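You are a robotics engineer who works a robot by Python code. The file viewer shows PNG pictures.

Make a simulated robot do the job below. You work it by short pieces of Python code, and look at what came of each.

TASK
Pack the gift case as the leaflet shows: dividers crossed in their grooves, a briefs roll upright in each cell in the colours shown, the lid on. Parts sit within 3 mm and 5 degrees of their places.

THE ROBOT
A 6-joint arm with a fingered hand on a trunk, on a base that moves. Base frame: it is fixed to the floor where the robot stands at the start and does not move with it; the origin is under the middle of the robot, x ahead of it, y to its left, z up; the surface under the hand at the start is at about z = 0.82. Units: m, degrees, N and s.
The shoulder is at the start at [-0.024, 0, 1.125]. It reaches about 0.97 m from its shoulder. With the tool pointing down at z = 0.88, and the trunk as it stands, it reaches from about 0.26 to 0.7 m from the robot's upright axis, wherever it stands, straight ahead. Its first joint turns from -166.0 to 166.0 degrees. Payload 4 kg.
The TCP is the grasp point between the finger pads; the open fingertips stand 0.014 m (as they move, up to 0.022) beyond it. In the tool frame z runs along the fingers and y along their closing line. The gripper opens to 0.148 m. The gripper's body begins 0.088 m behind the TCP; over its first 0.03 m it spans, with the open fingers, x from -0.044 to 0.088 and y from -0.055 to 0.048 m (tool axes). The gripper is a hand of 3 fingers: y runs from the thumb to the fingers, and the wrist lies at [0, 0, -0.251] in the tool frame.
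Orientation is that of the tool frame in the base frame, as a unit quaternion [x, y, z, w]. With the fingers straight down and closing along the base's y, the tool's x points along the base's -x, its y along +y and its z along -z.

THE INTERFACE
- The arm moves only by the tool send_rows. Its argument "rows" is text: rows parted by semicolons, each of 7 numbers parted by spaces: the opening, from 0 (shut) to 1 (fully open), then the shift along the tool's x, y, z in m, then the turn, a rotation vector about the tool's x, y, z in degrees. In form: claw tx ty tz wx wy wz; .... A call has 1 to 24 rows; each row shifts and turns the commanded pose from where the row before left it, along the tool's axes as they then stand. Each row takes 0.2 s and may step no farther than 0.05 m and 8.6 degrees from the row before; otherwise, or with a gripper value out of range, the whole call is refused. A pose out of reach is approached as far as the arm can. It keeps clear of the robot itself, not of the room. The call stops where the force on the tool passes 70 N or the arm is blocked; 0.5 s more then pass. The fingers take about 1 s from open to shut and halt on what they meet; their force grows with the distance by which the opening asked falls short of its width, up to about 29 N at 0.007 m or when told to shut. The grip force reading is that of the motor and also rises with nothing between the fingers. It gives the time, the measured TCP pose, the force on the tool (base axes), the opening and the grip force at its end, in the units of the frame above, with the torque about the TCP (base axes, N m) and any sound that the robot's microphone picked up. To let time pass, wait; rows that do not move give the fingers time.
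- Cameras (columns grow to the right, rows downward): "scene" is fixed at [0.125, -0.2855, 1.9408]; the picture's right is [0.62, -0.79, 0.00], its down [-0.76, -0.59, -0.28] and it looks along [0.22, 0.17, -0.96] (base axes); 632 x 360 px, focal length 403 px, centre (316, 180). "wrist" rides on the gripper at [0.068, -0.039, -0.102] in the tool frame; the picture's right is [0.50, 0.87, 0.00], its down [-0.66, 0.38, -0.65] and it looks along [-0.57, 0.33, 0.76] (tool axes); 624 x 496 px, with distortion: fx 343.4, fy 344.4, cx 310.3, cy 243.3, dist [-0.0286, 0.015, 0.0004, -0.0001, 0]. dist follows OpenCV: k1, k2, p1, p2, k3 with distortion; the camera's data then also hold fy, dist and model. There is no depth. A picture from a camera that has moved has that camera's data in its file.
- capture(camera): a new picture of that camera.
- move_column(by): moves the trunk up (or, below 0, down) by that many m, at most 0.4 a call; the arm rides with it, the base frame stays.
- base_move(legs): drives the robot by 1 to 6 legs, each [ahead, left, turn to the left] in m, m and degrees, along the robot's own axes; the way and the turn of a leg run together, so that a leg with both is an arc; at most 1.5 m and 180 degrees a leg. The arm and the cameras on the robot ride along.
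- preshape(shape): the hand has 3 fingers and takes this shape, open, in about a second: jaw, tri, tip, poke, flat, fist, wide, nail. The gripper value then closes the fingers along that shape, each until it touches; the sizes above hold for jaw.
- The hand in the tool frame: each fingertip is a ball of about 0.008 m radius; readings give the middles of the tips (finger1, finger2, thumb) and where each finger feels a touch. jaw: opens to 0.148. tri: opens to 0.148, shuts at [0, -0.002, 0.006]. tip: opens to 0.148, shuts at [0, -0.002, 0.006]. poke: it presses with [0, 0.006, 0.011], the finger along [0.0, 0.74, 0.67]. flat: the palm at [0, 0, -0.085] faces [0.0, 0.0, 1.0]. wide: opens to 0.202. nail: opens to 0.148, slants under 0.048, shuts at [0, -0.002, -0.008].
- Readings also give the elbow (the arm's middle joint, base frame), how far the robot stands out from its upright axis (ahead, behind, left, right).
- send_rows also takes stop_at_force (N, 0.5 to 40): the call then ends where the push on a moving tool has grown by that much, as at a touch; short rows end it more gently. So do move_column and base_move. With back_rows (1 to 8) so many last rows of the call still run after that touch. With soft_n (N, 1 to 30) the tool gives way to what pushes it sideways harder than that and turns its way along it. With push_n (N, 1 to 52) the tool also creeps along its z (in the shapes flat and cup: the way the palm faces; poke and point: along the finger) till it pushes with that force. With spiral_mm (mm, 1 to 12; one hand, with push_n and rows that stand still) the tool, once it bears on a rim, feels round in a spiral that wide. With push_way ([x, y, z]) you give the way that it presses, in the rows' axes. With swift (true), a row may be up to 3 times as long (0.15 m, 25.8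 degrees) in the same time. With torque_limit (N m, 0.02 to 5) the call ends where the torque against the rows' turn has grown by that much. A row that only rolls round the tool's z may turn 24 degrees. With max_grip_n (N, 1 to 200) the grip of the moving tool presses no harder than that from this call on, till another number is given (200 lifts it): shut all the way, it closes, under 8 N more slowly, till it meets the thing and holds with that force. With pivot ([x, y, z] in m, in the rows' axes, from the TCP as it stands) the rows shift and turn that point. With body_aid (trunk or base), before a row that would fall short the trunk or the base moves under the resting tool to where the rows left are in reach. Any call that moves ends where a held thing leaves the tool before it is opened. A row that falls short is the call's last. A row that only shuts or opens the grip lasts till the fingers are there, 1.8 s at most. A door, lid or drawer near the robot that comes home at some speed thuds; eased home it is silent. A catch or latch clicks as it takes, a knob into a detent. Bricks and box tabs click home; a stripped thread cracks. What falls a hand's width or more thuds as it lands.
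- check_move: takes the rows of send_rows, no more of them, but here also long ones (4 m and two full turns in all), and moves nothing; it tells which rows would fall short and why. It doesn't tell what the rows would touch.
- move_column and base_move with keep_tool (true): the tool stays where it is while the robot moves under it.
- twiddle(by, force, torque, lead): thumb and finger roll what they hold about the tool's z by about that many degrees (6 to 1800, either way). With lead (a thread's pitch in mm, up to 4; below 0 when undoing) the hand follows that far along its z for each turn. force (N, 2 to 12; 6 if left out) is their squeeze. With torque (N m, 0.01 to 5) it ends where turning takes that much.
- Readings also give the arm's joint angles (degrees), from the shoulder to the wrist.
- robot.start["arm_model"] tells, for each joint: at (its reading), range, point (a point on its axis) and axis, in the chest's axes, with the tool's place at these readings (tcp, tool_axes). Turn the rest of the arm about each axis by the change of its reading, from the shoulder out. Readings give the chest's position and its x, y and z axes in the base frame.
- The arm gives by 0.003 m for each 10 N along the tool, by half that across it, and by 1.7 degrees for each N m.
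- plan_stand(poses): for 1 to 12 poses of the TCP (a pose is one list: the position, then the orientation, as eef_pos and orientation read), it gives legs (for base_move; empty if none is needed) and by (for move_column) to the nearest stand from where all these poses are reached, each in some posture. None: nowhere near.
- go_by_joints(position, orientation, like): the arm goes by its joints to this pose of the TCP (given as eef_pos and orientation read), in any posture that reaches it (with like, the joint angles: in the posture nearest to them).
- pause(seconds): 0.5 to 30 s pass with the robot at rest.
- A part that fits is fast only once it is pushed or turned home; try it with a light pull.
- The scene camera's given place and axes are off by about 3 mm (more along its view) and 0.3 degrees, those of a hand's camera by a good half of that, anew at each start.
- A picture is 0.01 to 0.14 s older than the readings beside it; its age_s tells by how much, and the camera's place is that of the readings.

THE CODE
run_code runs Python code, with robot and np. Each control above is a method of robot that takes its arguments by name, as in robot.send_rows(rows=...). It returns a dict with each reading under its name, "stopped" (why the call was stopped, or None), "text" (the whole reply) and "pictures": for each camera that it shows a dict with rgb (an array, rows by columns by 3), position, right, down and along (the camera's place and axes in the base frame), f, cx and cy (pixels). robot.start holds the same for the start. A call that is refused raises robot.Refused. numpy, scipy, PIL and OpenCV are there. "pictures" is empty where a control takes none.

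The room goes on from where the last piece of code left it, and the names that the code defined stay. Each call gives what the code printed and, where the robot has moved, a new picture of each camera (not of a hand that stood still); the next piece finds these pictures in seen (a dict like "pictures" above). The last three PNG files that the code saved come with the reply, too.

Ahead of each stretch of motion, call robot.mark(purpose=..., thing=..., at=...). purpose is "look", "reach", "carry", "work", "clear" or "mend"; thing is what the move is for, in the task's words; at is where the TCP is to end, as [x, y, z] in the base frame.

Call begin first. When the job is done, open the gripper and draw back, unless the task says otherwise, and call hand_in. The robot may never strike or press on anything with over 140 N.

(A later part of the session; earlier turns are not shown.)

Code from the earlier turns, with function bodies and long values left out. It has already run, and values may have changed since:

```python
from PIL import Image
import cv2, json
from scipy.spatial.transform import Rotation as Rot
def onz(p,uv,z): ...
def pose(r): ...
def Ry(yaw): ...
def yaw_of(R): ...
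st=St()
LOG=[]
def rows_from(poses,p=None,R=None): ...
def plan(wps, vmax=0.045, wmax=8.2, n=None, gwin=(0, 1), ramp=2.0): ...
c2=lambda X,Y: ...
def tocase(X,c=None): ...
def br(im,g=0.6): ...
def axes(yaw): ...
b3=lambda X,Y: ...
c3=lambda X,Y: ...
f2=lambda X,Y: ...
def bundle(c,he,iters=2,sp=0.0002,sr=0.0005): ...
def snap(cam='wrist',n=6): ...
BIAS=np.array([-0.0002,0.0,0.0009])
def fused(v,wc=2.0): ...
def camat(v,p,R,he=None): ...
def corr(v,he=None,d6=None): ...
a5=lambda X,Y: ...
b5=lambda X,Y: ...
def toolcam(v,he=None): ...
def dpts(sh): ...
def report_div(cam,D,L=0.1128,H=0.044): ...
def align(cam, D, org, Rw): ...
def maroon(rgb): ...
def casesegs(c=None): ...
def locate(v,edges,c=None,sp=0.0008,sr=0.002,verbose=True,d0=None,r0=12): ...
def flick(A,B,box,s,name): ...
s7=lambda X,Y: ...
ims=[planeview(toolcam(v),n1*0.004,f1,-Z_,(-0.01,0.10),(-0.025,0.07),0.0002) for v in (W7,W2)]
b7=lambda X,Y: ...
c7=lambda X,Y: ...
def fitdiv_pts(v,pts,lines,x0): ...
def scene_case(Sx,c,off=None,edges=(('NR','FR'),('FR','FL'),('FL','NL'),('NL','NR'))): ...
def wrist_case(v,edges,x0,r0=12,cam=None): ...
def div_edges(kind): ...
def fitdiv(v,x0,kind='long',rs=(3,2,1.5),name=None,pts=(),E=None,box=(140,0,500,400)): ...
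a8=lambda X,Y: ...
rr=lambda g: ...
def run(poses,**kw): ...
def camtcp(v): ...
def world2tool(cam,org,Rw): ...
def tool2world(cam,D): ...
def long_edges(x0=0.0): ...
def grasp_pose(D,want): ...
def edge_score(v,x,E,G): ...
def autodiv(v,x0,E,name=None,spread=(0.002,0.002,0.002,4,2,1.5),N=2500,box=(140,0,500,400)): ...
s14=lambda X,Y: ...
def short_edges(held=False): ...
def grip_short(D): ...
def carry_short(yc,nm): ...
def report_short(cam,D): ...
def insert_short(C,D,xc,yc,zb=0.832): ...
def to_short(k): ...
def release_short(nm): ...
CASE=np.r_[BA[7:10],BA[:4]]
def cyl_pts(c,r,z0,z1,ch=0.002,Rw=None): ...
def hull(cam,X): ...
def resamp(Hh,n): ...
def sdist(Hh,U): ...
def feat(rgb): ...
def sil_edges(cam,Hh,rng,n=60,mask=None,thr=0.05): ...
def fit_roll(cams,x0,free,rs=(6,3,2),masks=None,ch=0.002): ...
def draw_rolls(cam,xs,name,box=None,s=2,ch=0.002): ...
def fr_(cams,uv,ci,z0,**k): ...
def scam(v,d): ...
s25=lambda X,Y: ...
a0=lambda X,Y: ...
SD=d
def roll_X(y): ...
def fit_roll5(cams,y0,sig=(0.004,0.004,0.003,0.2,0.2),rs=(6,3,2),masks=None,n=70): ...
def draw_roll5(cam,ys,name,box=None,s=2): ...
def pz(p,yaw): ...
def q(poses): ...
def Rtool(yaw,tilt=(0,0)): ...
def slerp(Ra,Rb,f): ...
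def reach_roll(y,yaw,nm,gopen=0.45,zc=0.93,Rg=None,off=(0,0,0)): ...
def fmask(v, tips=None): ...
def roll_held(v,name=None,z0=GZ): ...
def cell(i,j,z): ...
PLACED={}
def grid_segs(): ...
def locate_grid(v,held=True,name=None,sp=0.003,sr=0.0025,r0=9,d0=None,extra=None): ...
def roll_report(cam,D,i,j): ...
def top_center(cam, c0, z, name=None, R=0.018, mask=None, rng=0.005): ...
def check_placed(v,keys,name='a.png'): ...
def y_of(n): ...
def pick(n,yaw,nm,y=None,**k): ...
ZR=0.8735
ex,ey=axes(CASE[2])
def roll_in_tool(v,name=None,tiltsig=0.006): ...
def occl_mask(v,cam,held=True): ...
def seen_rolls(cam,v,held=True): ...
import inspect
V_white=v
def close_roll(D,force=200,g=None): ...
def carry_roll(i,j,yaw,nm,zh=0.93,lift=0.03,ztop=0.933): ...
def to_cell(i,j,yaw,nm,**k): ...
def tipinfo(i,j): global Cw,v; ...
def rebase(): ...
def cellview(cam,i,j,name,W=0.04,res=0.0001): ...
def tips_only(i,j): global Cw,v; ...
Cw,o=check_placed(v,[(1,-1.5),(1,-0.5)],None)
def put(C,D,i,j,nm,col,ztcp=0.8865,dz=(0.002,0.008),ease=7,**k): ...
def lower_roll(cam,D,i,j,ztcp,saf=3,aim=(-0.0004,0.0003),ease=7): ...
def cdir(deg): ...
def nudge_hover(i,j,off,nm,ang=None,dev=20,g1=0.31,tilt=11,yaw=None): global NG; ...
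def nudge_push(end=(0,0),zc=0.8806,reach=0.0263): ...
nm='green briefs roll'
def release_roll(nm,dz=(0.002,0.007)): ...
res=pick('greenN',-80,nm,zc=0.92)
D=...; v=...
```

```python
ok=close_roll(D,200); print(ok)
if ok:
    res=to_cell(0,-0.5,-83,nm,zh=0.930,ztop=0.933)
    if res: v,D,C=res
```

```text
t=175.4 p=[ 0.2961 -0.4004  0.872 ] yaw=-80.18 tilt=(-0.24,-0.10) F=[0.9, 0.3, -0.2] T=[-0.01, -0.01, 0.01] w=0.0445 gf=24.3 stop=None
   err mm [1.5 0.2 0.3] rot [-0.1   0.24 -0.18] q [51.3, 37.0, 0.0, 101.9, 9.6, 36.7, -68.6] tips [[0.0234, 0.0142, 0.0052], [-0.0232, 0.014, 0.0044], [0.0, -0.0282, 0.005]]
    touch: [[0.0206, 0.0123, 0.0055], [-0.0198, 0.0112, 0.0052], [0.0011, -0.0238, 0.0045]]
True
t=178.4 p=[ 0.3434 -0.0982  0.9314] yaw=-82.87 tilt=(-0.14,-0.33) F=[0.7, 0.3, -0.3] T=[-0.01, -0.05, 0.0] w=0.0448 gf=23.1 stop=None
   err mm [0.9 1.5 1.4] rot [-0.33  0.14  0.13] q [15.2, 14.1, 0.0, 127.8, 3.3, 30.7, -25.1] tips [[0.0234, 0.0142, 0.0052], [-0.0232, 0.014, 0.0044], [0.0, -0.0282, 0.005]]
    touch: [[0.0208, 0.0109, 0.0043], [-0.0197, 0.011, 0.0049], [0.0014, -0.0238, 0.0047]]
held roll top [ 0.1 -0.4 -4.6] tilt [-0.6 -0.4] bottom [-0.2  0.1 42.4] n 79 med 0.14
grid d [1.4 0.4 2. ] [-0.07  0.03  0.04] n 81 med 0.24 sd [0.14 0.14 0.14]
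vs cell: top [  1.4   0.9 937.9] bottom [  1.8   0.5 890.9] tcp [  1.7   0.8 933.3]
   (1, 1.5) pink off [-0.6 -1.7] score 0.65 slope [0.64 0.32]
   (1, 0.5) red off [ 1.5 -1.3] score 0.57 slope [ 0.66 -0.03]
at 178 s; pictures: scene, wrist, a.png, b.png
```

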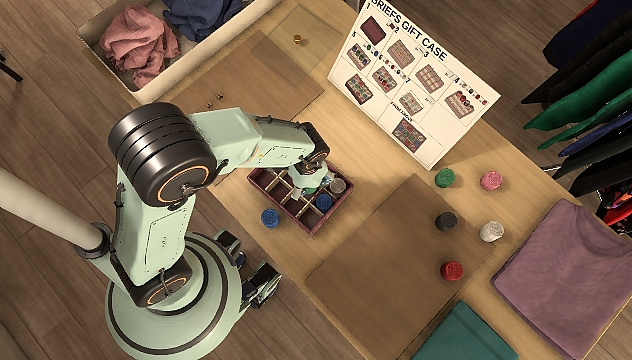

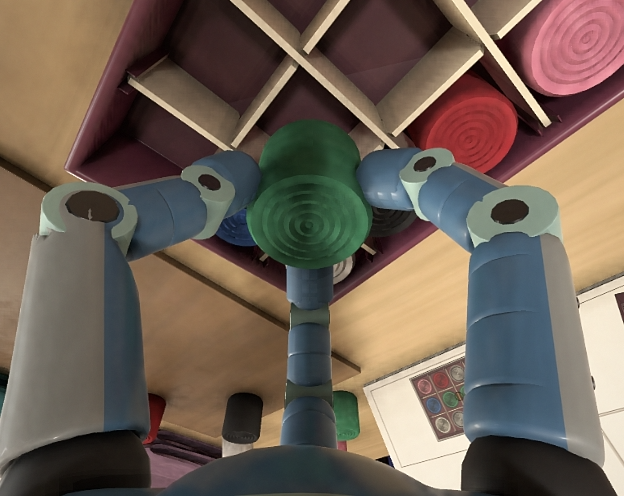

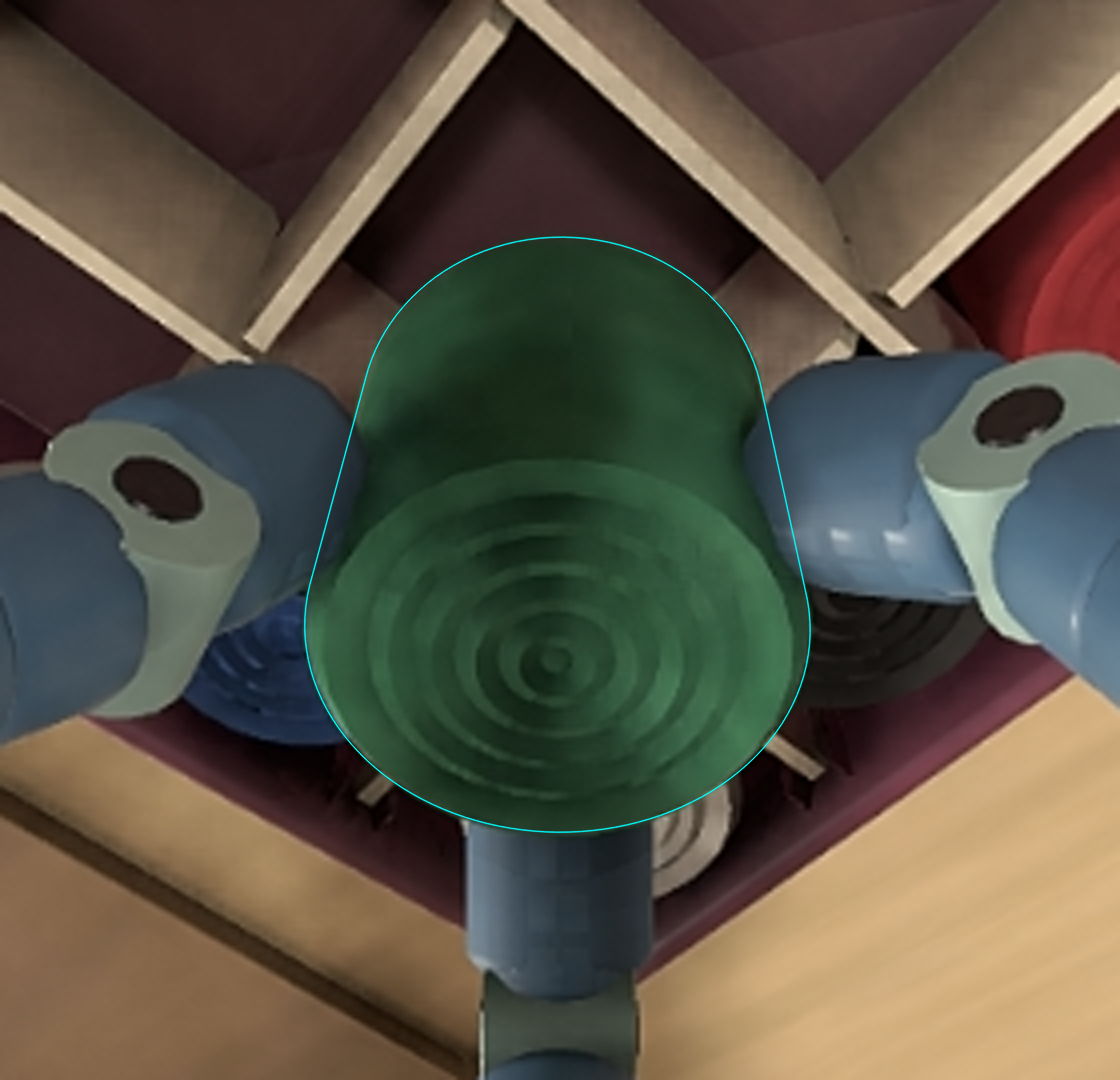

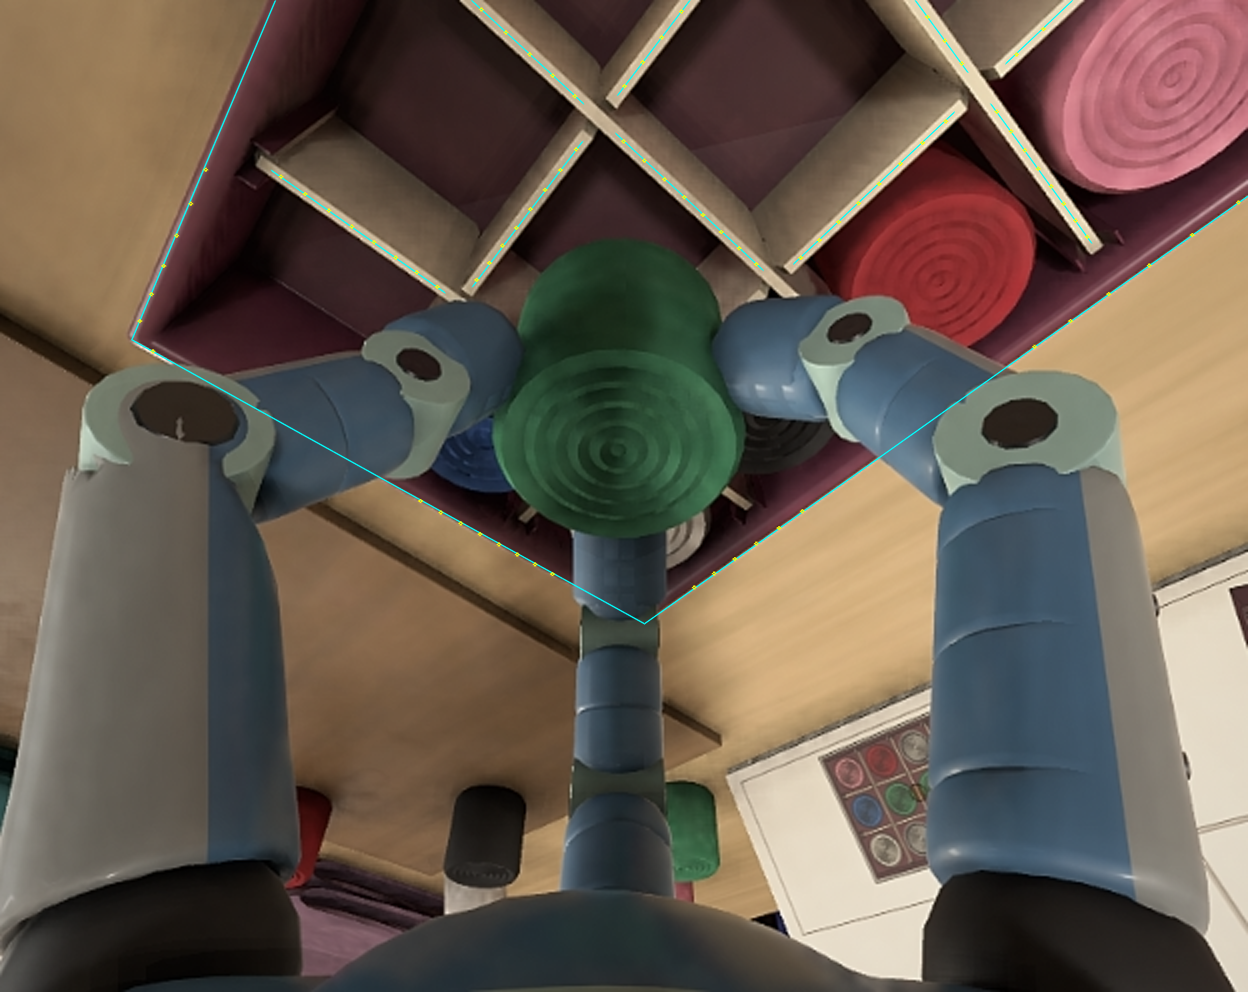

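```python
print(put(C,D,0,-0.5,nm,'green',ztcp=0.8872,aim=(-0.001,0.0)))
```

```text
t=180.8 p=[ 0.3405 -0.1006  0.8866] yaw=-82.87 tilt=(-0.07,-0.25) F=[-0.5, 0.1, -0.3] T=[-0.02, 0.0, -0.05] w=0.0453 gf=7.1 stop=None
   err mm [ 0.7 -0.4  2.7] rot [-0.25  0.07  0.13] q [15.3, 20.5, 0.0, 129.1, 4.6, 23.1, -26.5] tips [[0.0247, 0.0135, 0.0052], [-0.0253, 0.0142, 0.0047], [0.0, -0.0302, 0.0051]]
    touch: [[0.0212, 0.0112, 0.005], [-0.0203, 0.0109, 0.0051], [0.0008, -0.0238, 0.0044]]
grid d [1.2 0.1 1. ] [-0.05 -0.    0.07] n 69 med 0.15 sd [0.08 0.06 0.08]
held roll top [ 1.2 -1.5 -3.1] tilt [-4.8 -6. ] bottom [-3.7  2.4 43.5] n 71 med 0.28
vs cell: top [ -3.    0.5 889.5] bottom [  1.7  -3.8 843. ] tcp [ -1.3  -0.5 886.4]
t=182.4 p=[ 0.3413 -0.0993  0.894 ] yaw=-82.87 tilt=(0.01,-0.16) F=[0.1, -0.1, 0.1] T=[0.01, 0.0, 0.05] w=0.0575 gf=0.1 stop=None
   err mm [1.5 0.9 2.1] rot [-0.16 -0.01  0.13] q [15.4, 19.2, 0.0, 129.1, 4.4, 24.4, -26.4] tips [[0.032, 0.0176, 0.0054], [-0.0311, 0.018, 0.0055], [-0.0004, -0.0358, 0.0053]]
grid d [ 0.6 -0.1  1.9] [-0.07  0.03  0.09] n 98 med 0.17 sd [0.08 0.06 0.09]
(0, -0.5) green off mm [-3.8  3.2] score 0.52
   (1, -0.5) dark off [-1.2  0.4] score 0.50 slope [ 0.87 -0.48]
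   (0, -1.5) blue off [-0.5 -1.7] score 0.54 slope [ 0.41 -0.95]
   (0, -0.5) green off [-3.8  3.2] score 0.52 slope [ 0.39 -0.46]
[-3.8  3.2]
at 182 s; pictures: scene, wrist, c.png
```

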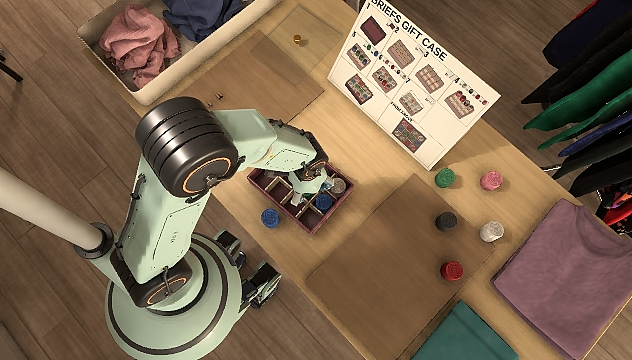

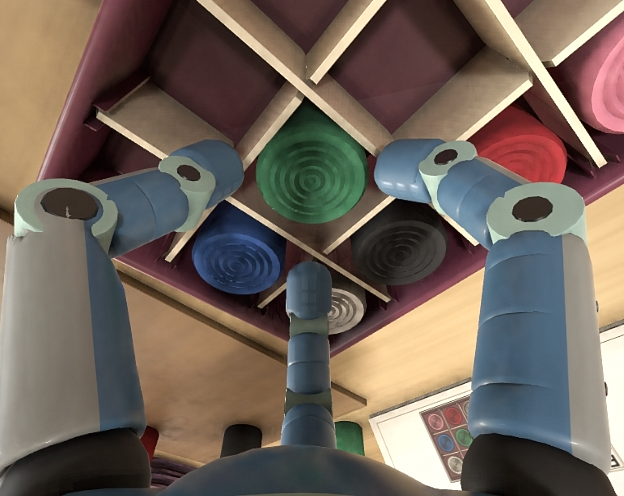

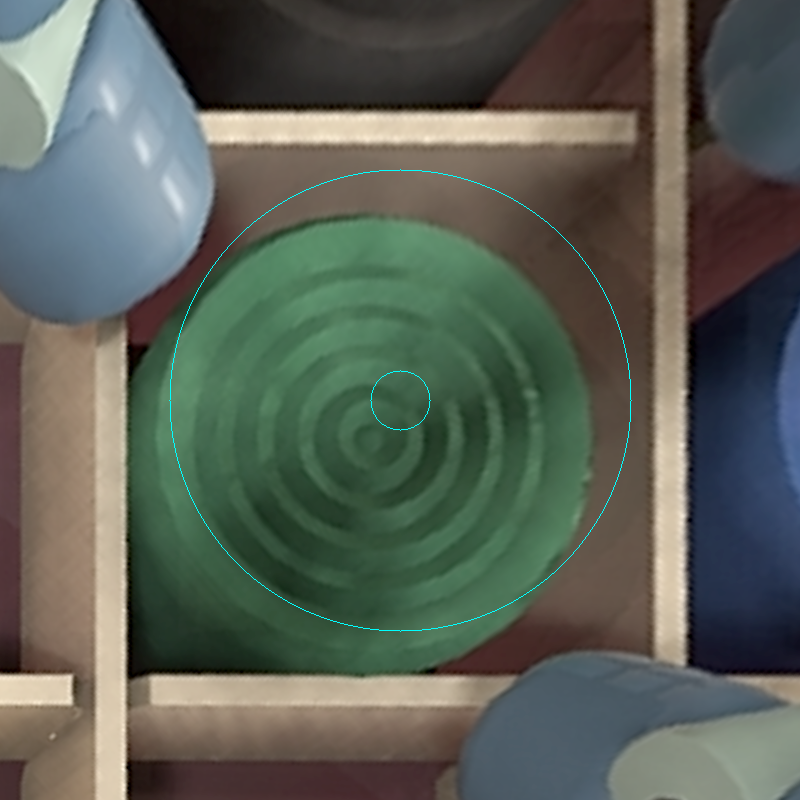

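```python
ims=[LOG[k]['pictures']['wrist']['rgb'][80:300,190:430] for k in (-3,-2,-1)]
Image.fromarray(br(cv2.resize(np.hstack(ims),None,fx=2.6,fy=2.6,interpolation=cv2.INTER_CUBIC),0.8)).save('a.png')
```

```text
Traceback (most recent call last):
  File "code117", line 1, in <module>
    ims=[LOG[k]['pictures']['wrist']['rgb'][80:300,190:430] for k in (-3,-2,-1)]
         ~~~~~~~~~~~~~~~~~~^^^^^^^^^
KeyError: 'wrist'
at 182 s; pictures: none, as the robot has not moved
```

```python
r=nudge_hover(0,-0.5,(-3.8,3.2),nm,dev=25)
```

```text
grid d [ 0.6 -0.1  1.9] [-0.07  0.03  0.08] n 98 med 0.18 sd [0.08 0.06 0.09]
finger 2 yaw -108.32165239475376 ang 139.89909245378777
t=183.9 p=[ 0.345  -0.0838  0.8962] yaw=-108.30 tilt=(10.26,-3.29) F=[-0.4, -0.4, -0.1] T=[-0.06, 0.02, 0.01] w=0.0458 gf=0.0 stop=None
   err mm [ 1.4 -0.2  1.2] rot [0.15 0.13 0.02] q [11.9, 15.4, 0.0, 137.5, 1.8, 8.8, 4.8] tips [[0.0263, 0.0157, 0.0062], [-0.0266, 0.016, 0.0052], [0.0006, -0.0309, 0.006]]
grid d [1.9 0.4 1.9] [-0.11 -0.22  0.14] n 97 med 0.13 sd [0.07 0.07 0.1 ]
[[ 25.5  37.9 895. ]
 [ 11.9 -13.2 896.1]
 [-25.4  24.9 886.2]]
at 184 s; pictures: scene, wrist
```

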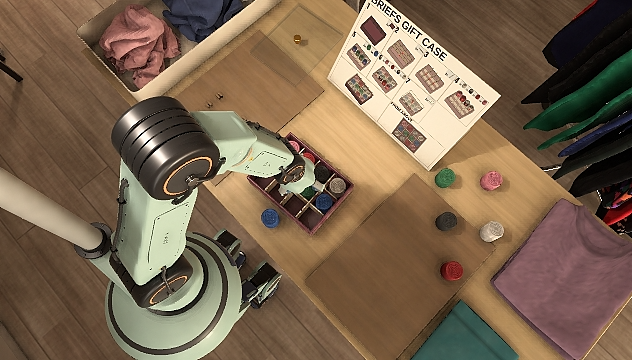

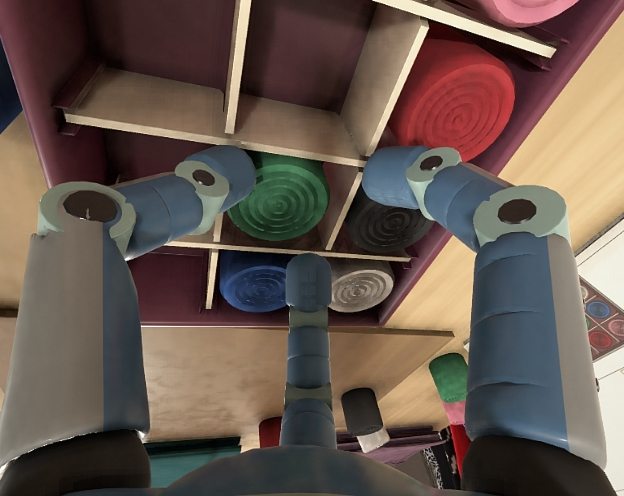

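```python
r=nudge_push(zc=0.8808,reach=0.0272)
```

```text
t=185.1 p=[ 0.3454 -0.0876  0.8908] yaw=-108.22 tilt=(10.16,-3.34) F=[0.6, 0.0, 1.0] T=[0.06, 0.0, -0.01] w=0.0452 gf=0.1 stop=stopped in row 4: the force on the tool changed by as much as was asked; the commanded pose now lies on the row's line, as far along as the tool got
   err mm [0.6 0.9 1.2] rot [0.08 0.23 0.11] q [12.6, 16.4, 0.0, 137.5, 3.6, 7.9, 2.4] tips [[0.0265, 0.0151, 0.0061], [-0.0266, 0.016, 0.0052], [0.0006, -0.0309, 0.006]]
grid d [1.8 1.1 1.5] [-0.16  0.13  0.09] n 79 med 0.21 sd [0.08 0.07 0.09]
[[ 25.6  34.7 889. ]
 [ 12.6 -16.8 890.3]
 [-24.8  21.3 880.6]]
roll [-2.7  3.1  0. ] 0.51
at 185 s; pictures: scene, wrist, a.png
```

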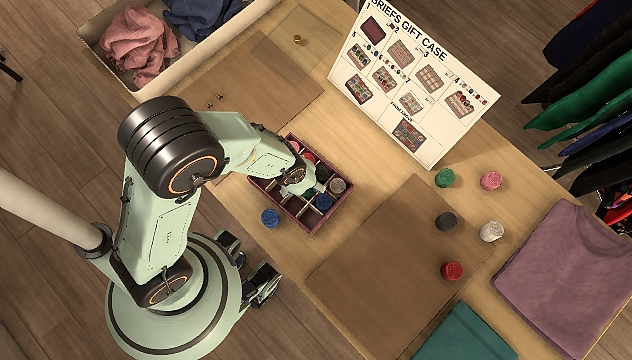

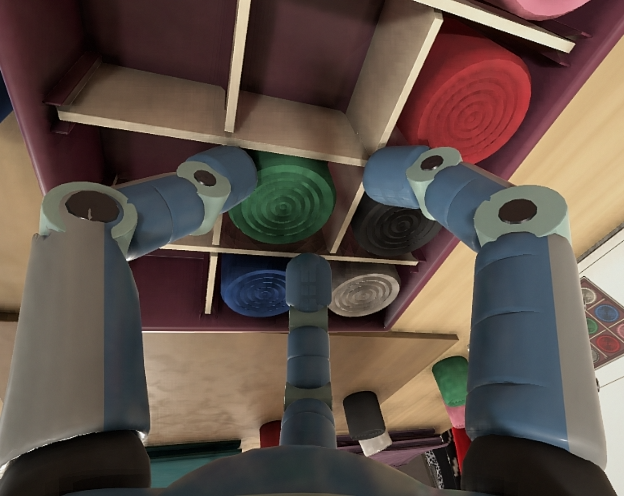

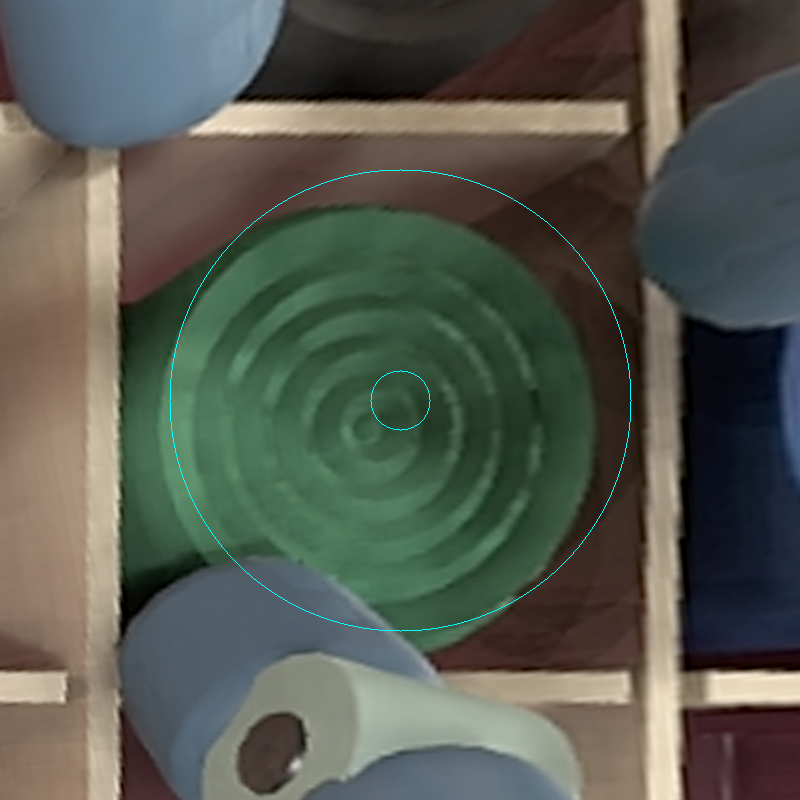

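```python
p0=st.p+[0,0,0.0005]; dv=(4.1*ex-3.6*ey)/1000
r=run([(p0+dv*k/3,st.R,st.g) for k in range(1,4)],stop_at_force=4)
def rollinfo(i,j):
    tips_only(i,j); cellview(Cw,i,j,'a.png'); c=cell(i,j,ZR)
    X,s=top_center(Cw,c,ZR,mask=fmask(v)); print('roll',((tocase(X)-tocase(c))*1000).round(1),round(s,2))
rollinfo(0,-0.5)
```

```text
t=186.1 p=[ 0.3486 -0.0914  0.8919] yaw=-108.31 tilt=(10.16,-3.35) F=[-0.9, -0.7, 0.2] T=[-0.01, -0.02, -0.02] w=0.0456 gf=0.2 stop=None
   err mm [-0.1  0.9  1.8] rot [0.08 0.22 0.01] q [13.1, 16.7, 0.0, 136.8, 4.6, 8.3, 0.9] tips [[0.0265, 0.0151, 0.0061], [-0.0266, 0.016, 0.0052], [0.0006, -0.0309, 0.006]]
grid d [0.1 1.4 1.2] [ 0.01 -0.26  0.15] n 91 med 0.12 sd [0.06 0.06 0.09]
[[ 28.   31.1 889.6]
 [ 15.  -20.4 890.6]
 [-22.3  17.7 880.8]]
roll [-2.   1.2  0. ] 0.54
at 186 s; pictures: scene, wrist, a.png
```

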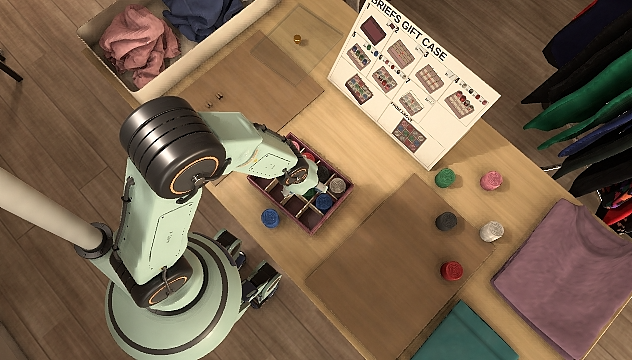

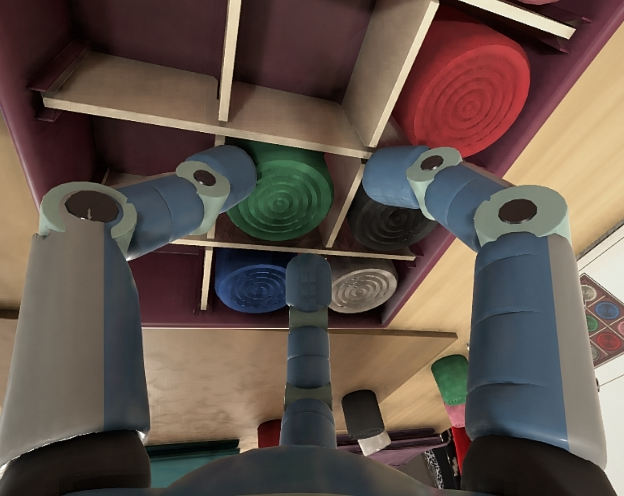

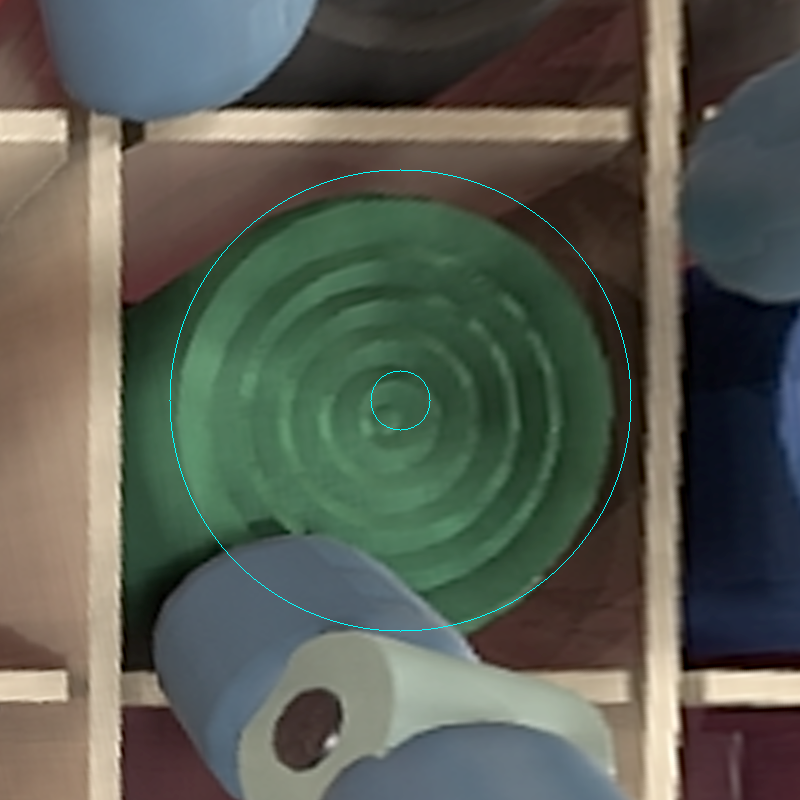

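```python
p0=st.p.copy(); dv=(1.9*ex-1.0*ey)/1000
r=run([(p0+dv*k/2,st.R,st.g) for k in range(1,3)],stop_at_force=4)
rollinfo(0,-0.5)
```

```text
t=186.9 p=[ 0.3496 -0.0901  0.8916] yaw=-108.31 tilt=(10.16,-3.35) F=[0.2, 0.1, 0.6] T=[0.02, 0.01, 0.05] w=0.0456 gf=0.1 stop=None
   err mm [-0.9  3.3  1.5] rot [0.08 0.22 0.01] q [13.2, 16.8, 0.0, 136.4, 4.6, 8.6, 0.9] tips [[0.0265, 0.0151, 0.0061], [-0.0266, 0.016, 0.0052], [0.0006, -0.0309, 0.006]]
grid d [0.7 0.9 1.5] [-0.03 -0.18  0.15] n 87 med 0.12 sd [0.06 0.07 0.11]
[[ 29.9  30.4 889.7]
 [ 16.9 -21.1 890.7]
 [-20.4  17.  881. ]]
roll [-0.1  0.3  0. ] 0.52
at 187 s; pictures: scene, wrist, a.png
```

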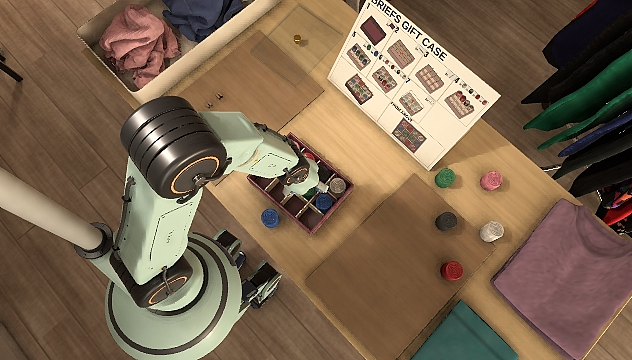

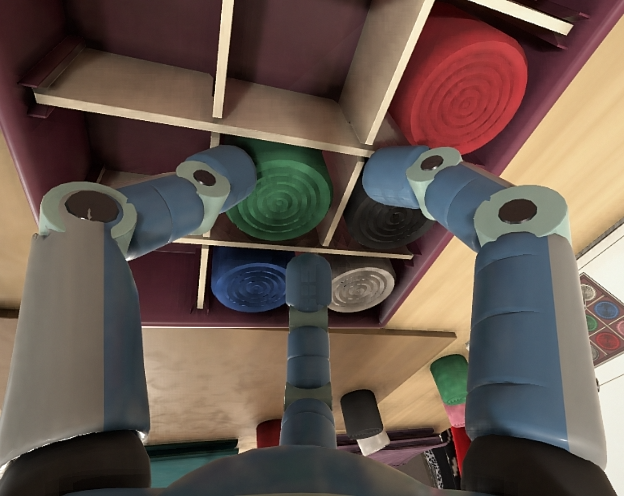

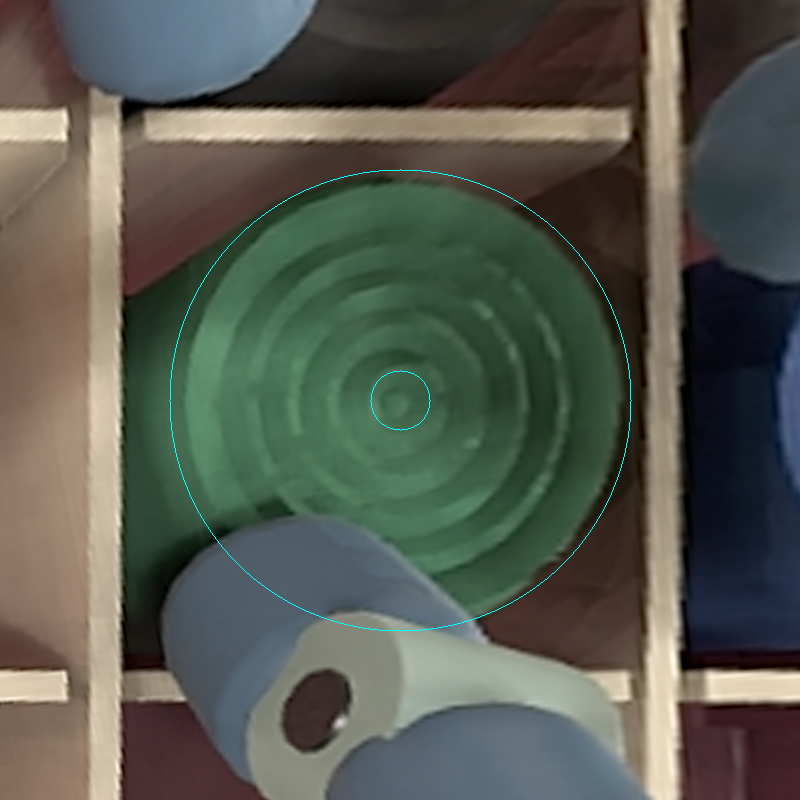

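```python
cw=corr(V_white); im=br(V_white['rgb'].copy(),0.6)
im=cv2.resize(im,None,fx=2.5,fy=2.5,interpolation=cv2.INTER_CUBIC); Image.fromarray(im[:800,:1000]).save('a.png')
print(cw['position'])
for uv in ((352,0),(300,52),(240,110),(120,222)): print(uv,onz(cw,uv,0.8206))
cs=scam(snap('scene',10),SD)
Image.fromarray(br(cv2.resize(cs['rgb'][190:360,90:400],None,fx=5,fy=5,interpolation=cv2.INTER_CUBIC),0.7)).save('b.png')
```

```text
[ 0.0984 -0.2166  0.9744]
(352, 0) [ 0.1189 -0.2181  0.8206]
(300, 52) [ 0.116  -0.2441  0.8206]
(240, 110) [ 0.1113 -0.2796  0.8206]
(120, 222) [ 0.0963 -0.3782  0.8206]
at 187 s; pictures: a.png, b.png
```

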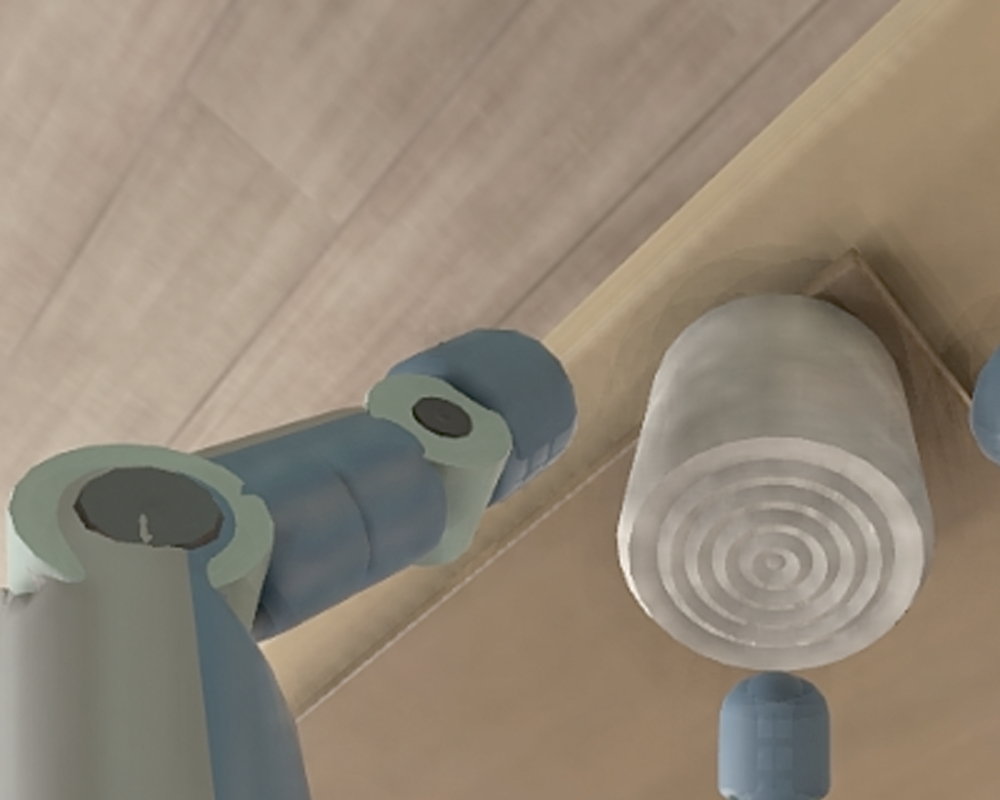

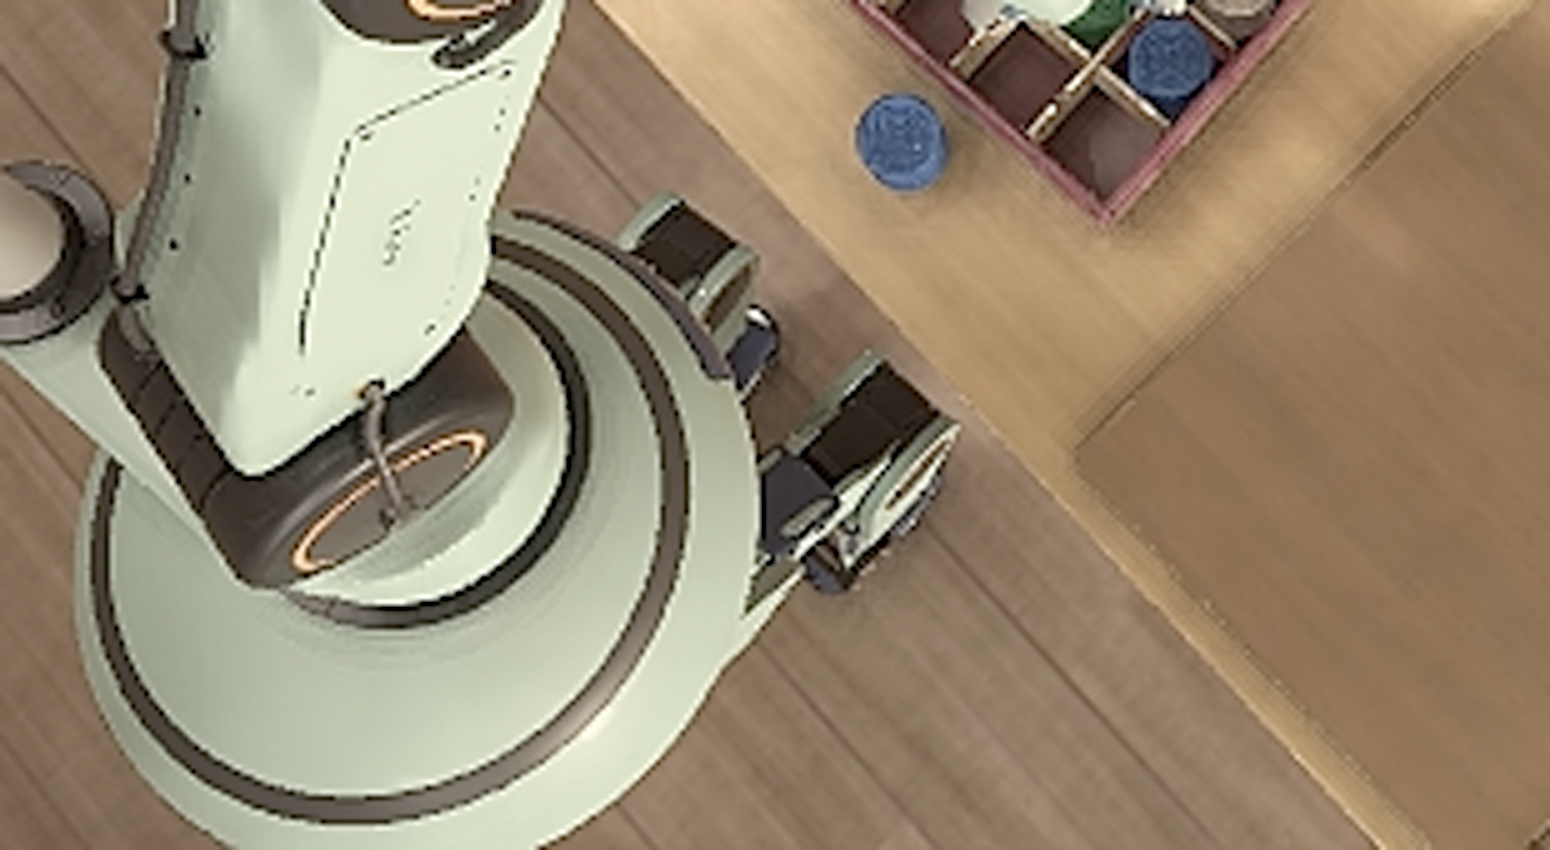

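```python
gap=lambda X:(0.155+0.135*X[1]-X[0])/1.009
for nmm,uvs in (('torso',[(220,243),(228,250),(235,262),(240,275)]),('knees',[(225,229),(241,241),(265,261),(282,275)]),('edge',[(230,212),(270,256),(295,283),(340,332)])):
    for z in (0.95,0.82,0.5):
        print(nmm,z,[round(gap(onz(cs,u,z)),3) for u in uvs])
for uv in ((0,0),(0,170),(200,0),(100,150)): print(uv,onz(cw,uv,0.0))
def ps(p,R): return list(map(float,np.r_[p,R.as_quat()]))
P=[ps([0.6855,-0.4896,0.864],Ry(-100)),ps([0.2164,-0.0673,0.864],Ry(-93)),ps(cell(0,1.5,0.887),Ry(-123)),ps([0.566,-0.565,0.867],Ry(-100))]
print(robot.plan_stand(poses=P))
```

```text
torso 0.95 [np.float64(0.066), np.float64(0.063), np.float64(0.07), np.float64(0.081)]
torso 0.82 [np.float64(0.076), np.float64(0.072), np.float64(0.08), np.float64(0.093)]
torso 0.5 [np.float64(0.1), np.float64(0.096), np.float64(0.105), np.float64(0.122)]
knees 0.95 [np.float64(0.035), np.float64(0.026), np.float64(0.016), np.float64(0.009)]
knees 0.82 [np.float64(0.04), np.float64(0.03), np.float64(0.019), np.float64(0.012)]
knees 0.5 [np.float64(0.054), np.float64(0.042), np.float64(0.028), np.float64(0.017)]
edge 0.95 [np.float64(-0.002), np.float64(-0.001), np.float64(-0.0), np.float64(0.0)]
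edge 0.82 [np.float64(-0.001), np.float64(0.001), np.float64(0.001), np.float64(0.002)]
edge 0.5 [np.float64(0.001), np.float64(0.003), np.float64(0.003), np.float64(0.005)]
(0, 0) [-0.3878 -0.7816  0.    ]
(0, 170) [-0.2903 -1.2959 -0.    ]
(200, 0) [-0.0371 -0.4648  0.    ]
(100, 150) [-0.0726 -1.0067 -0.    ]
{'stopped': None, 'text': 'legs: [[0.15, -0.375, 0.0]]\nby: -0.2', 'legs': [[0.15, -0.375, 0.0]], 'by': -0.2, 'pictures': {}}
at 187 s; pictures: scene, wrist
```

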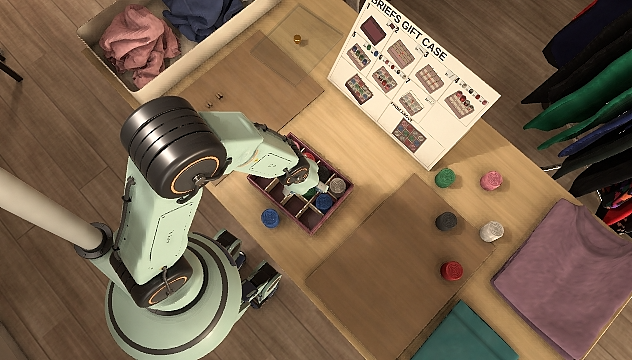

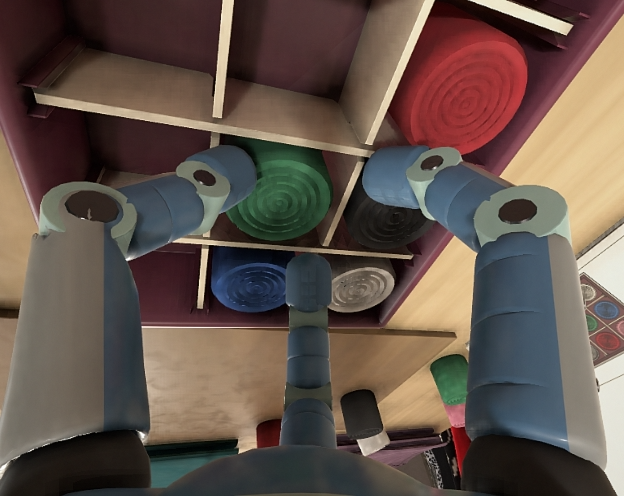

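```python
nm='blue briefs roll'
tg=np.array([0.295,-0.078,0.925]); robot.mark(purpose='clear',thing='green briefs roll',at=tg.tolist())
pl=plan([(st.p+[-0.001,0.001,0.010],st.R,0.32),(st.p+[-0.015,0.004,0.028],slerp(st.R,Ry(-93),0.55),0.35),(tg,Ry(-93),0.375)],vmax=0.03,ramp=2)
print(len(pl),robot.check_move(rows=rows_from(pl))['text'])
r=run(pl)
robot.mark(purpose='reach',thing=nm,at=[0.2164,-0.0673,0.864])
r=robot.base_move(legs=[[0.004,-0.34,-8]],keep_tool=True); st.last=r; LOG.append(r); print(r['text'])
```

```text
6 every row is in reach
fingertips at the last pose, as now bent (base frame): [[0.313, -0.05, 0.92], [0.309, -0.104, 0.921], [0.264, -0.074, 0.921]]
t=188.5 p=[ 0.2961 -0.0769  0.9265] yaw=-93.08 tilt=(0.16,-0.00) F=[0.5, -0.4, -0.6] T=[-0.01, 0.01, -0.03] w=0.0552 gf=0.0 stop=None
   err mm [1.1 1.1 1.5] rot [-0.   -0.16 -0.08] q [13.8, 9.4, 0.0, 137.6, 4.1, 25.5, -14.4] tips [[0.0309, 0.018, 0.0058], [-0.0321, 0.0178, 0.0055], [0.0002, -0.0347, 0.0062]]
clock: 195.7
eef_pos: [0.2934, -0.0746, 0.9266]
orientation: [0.726, 0.688, -0.001, 0.001]
contact_force: [0.0, -0.2, 0.5]
torque: [0.01, 0.01, 0.01]
width: 0.0552
finger_force: 0.1
shape: jaw
fingertips: [[0.0309, 0.018, 0.0058], [-0.0321, 0.0178, 0.0055], [0.0002, -0.0347, 0.0062]]
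joint angles: [-46.4, 21.5, 0.0, 119.0, -10.0, 34.8, 49.6]
elbow: [0.1353, -0.2321, 1.4431]
trunk travel left (down, up): [-0.275, 0.042]
robot x, y, heading: [-0.0224, -0.3423, -7.9]
stands out: [0.334, 0.278, 0.396, 0.26]
chest position: [-0.0741, -0.3324, 1.1295]
chest axes: [[0.9821, -0.1342, -0.1322], [0.1354, 0.9908, 0.0006], [0.1309, -0.0185, 0.9912]]
at 196 s; pictures: scene, wrist
```

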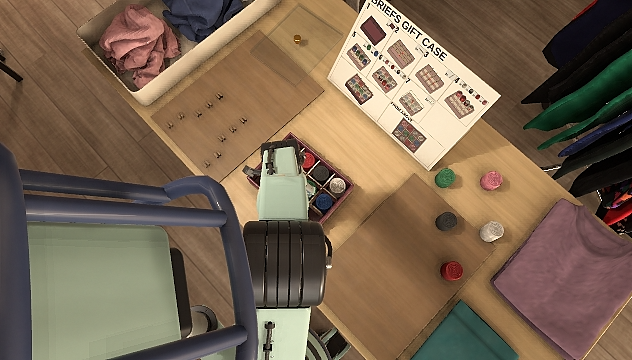

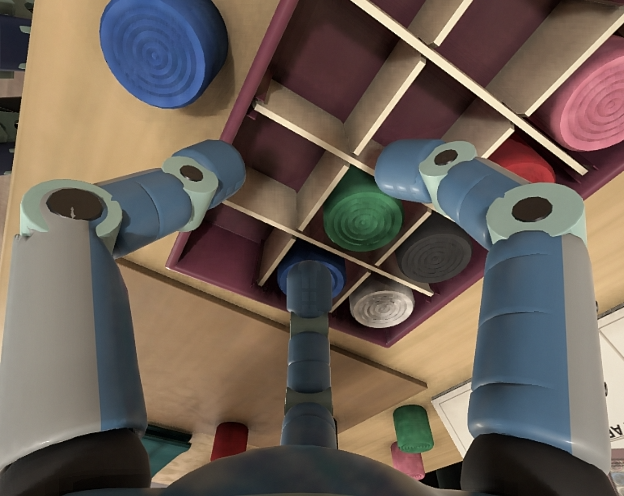

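```python
rebase(); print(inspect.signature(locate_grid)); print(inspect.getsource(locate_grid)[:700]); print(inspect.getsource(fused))
v=snap('wrist',10); Cw=locate_grid(v,held=False,name='a.png'); m=fmask(v)
seen_rolls(Cw,v,False)
X=onz(Cw,(157,53),0.8661); X,s=top_center(Cw,X,0.8661,mask=m); print(X,s,tocase(X))
y,k,e=fit_roll5([Cw],np.r_[X[:2],0.8676,0,0],masks=[m],n=100); print(y,k,e)
```

```text
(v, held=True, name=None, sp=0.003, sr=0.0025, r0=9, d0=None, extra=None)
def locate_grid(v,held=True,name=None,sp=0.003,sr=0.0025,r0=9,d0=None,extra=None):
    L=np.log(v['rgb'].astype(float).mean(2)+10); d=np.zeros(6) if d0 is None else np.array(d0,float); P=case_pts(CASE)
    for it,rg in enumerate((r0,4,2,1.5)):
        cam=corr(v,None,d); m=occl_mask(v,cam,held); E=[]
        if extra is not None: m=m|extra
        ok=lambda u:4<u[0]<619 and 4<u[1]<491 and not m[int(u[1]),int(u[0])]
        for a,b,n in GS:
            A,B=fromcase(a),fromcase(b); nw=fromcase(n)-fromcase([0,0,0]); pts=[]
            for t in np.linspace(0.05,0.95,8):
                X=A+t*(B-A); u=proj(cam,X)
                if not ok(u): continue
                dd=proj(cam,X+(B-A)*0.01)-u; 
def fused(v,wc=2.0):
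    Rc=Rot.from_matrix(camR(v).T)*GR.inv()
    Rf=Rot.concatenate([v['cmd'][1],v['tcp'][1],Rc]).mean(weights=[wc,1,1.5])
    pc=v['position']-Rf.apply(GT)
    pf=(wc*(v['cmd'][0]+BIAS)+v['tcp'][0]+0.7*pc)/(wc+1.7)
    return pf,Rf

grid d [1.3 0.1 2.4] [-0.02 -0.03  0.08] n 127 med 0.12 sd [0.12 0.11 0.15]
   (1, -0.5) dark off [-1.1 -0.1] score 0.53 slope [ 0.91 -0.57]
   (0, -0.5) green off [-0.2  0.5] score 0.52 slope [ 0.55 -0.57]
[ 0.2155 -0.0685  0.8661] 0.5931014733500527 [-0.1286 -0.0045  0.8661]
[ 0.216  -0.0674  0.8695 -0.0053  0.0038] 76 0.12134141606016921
at 196 s; pictures: a.png
```

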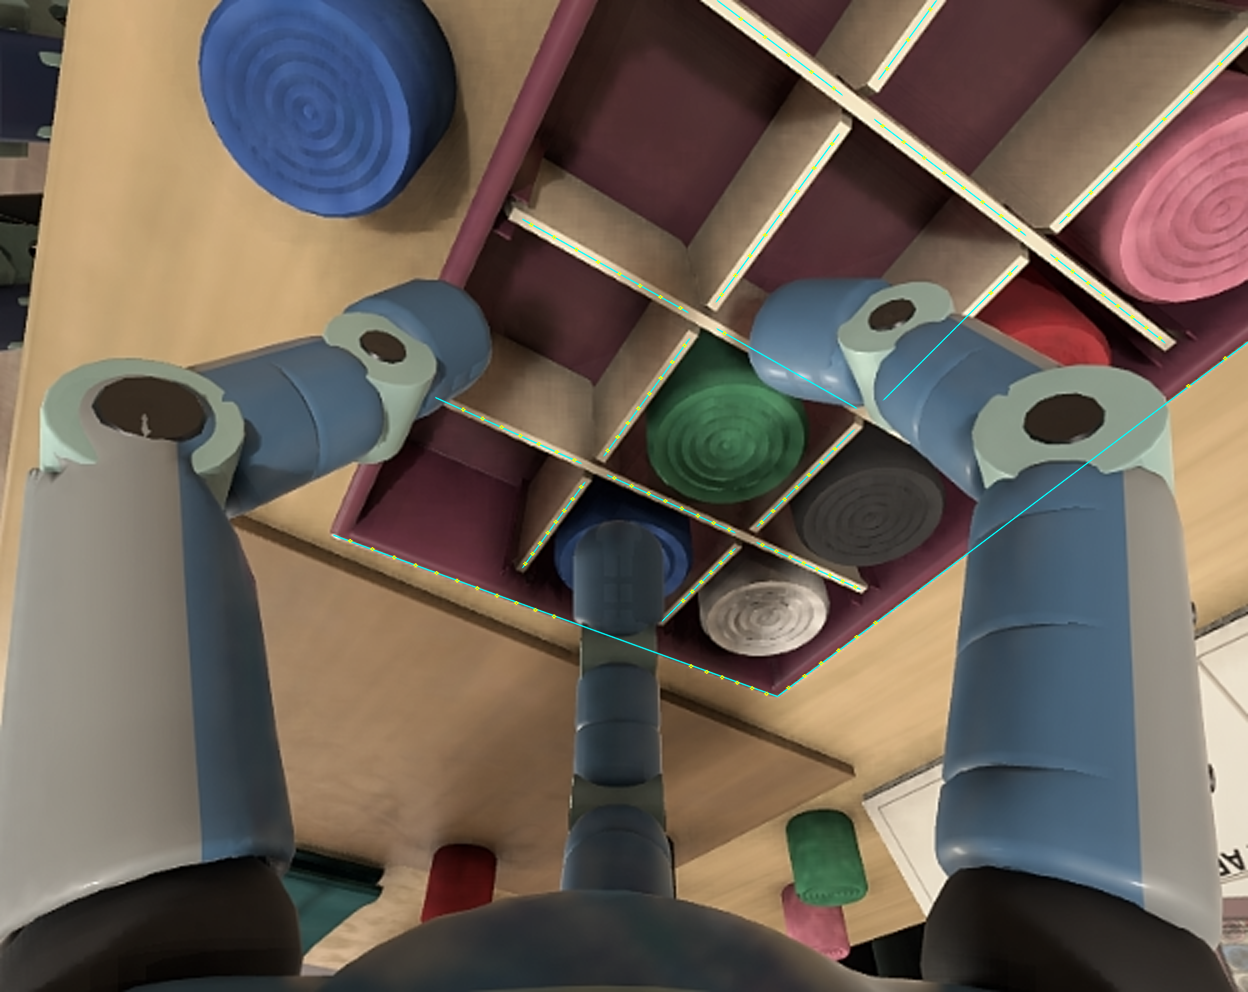

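```python
GZ=-0.003; GH=0.0
def release_roll(nm,dz=(0.002,0.007),g=0.385):
    p_=st.p.copy(); robot.mark(purpose='clear',thing=nm,at=[p_[0],p_[1],0.91])
    return run([(p_+[0,0,dz[0]],st.R,g),(p_+[0,0,dz[1]],st.R,g)])
def put(C,D,i,j,nm,col,ztcp=0.8865,dz=(0.0015,0.008),ease=8,**k):
    global V_pre
    r=lower_roll(C,D,i,j,ztcp,ease=ease,**k)
    v=V_pre=snap(); C2=locate_grid(v); t,b=roll_report(C2,D,i,j)
    if np.hypot(*((t+b)[:2]/2))>0.002 or C2['T'][0][2]>ztcp+0.006: print('not released'); return None
    r=release_roll(nm,dz); PLACED[(i,j)]=col
    v=snap(); C3,o=check_placed(v,[(i,j)],None); cellview(C3,i,j,'c.png'); seen_rolls(C3,v,False); return o.get((i,j))
Rg=Ry(-93); pg=np.array([0.2157-0.0017,-0.068,0.8676])-Rg.apply([0,0,GZ])-BIAS
robot.mark(purpose='reach',thing=nm,at=pg.tolist())
pl=plan([(pg+[0.02,-0.001,0.052],Rg,0.372),(pg+[0,0,0.032],Rg,0.372),(pg,Rg,0.372)],vmax=0.025,ramp=3)
print(len(pl),robot.check_move(rows=rows_from(pl))['text'])
r=run(pl); v=snap(); D,yy=roll_in_tool(v,name='a.png')
```

```text
8 every row is in reach
fingertips at the last pose, as now bent (base frame): [[0.235, -0.037, 0.859], [0.232, -0.099, 0.859], [0.181, -0.066, 0.859]]
t=197.6 p=[ 0.2147 -0.0666  0.8642] yaw=-93.08 tilt=(-0.00,-0.16) F=[-0.1, 0.3, 0.1] T=[-0.02, -0.03, -0.01] w=0.0552 gf=0.1 stop=None
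   err mm [0.5 1.4 0.5] rot [-0.16  0.   -0.08] q [-54.0, 25.9, 0.0, 130.2, -18.3, 20.5, 66.1] tips [[0.0309, 0.018, 0.0058], [-0.0321, 0.0178, 0.0055], [0.0002, -0.0347, 0.0062]]
roll in tool [ 0.6  1.  -3.4] [0.1 0.  0. ] n 97 med 0.13 centre px diff [ 0.5 -1.5]
at 198 s; pictures: scene, wrist, a.png
```

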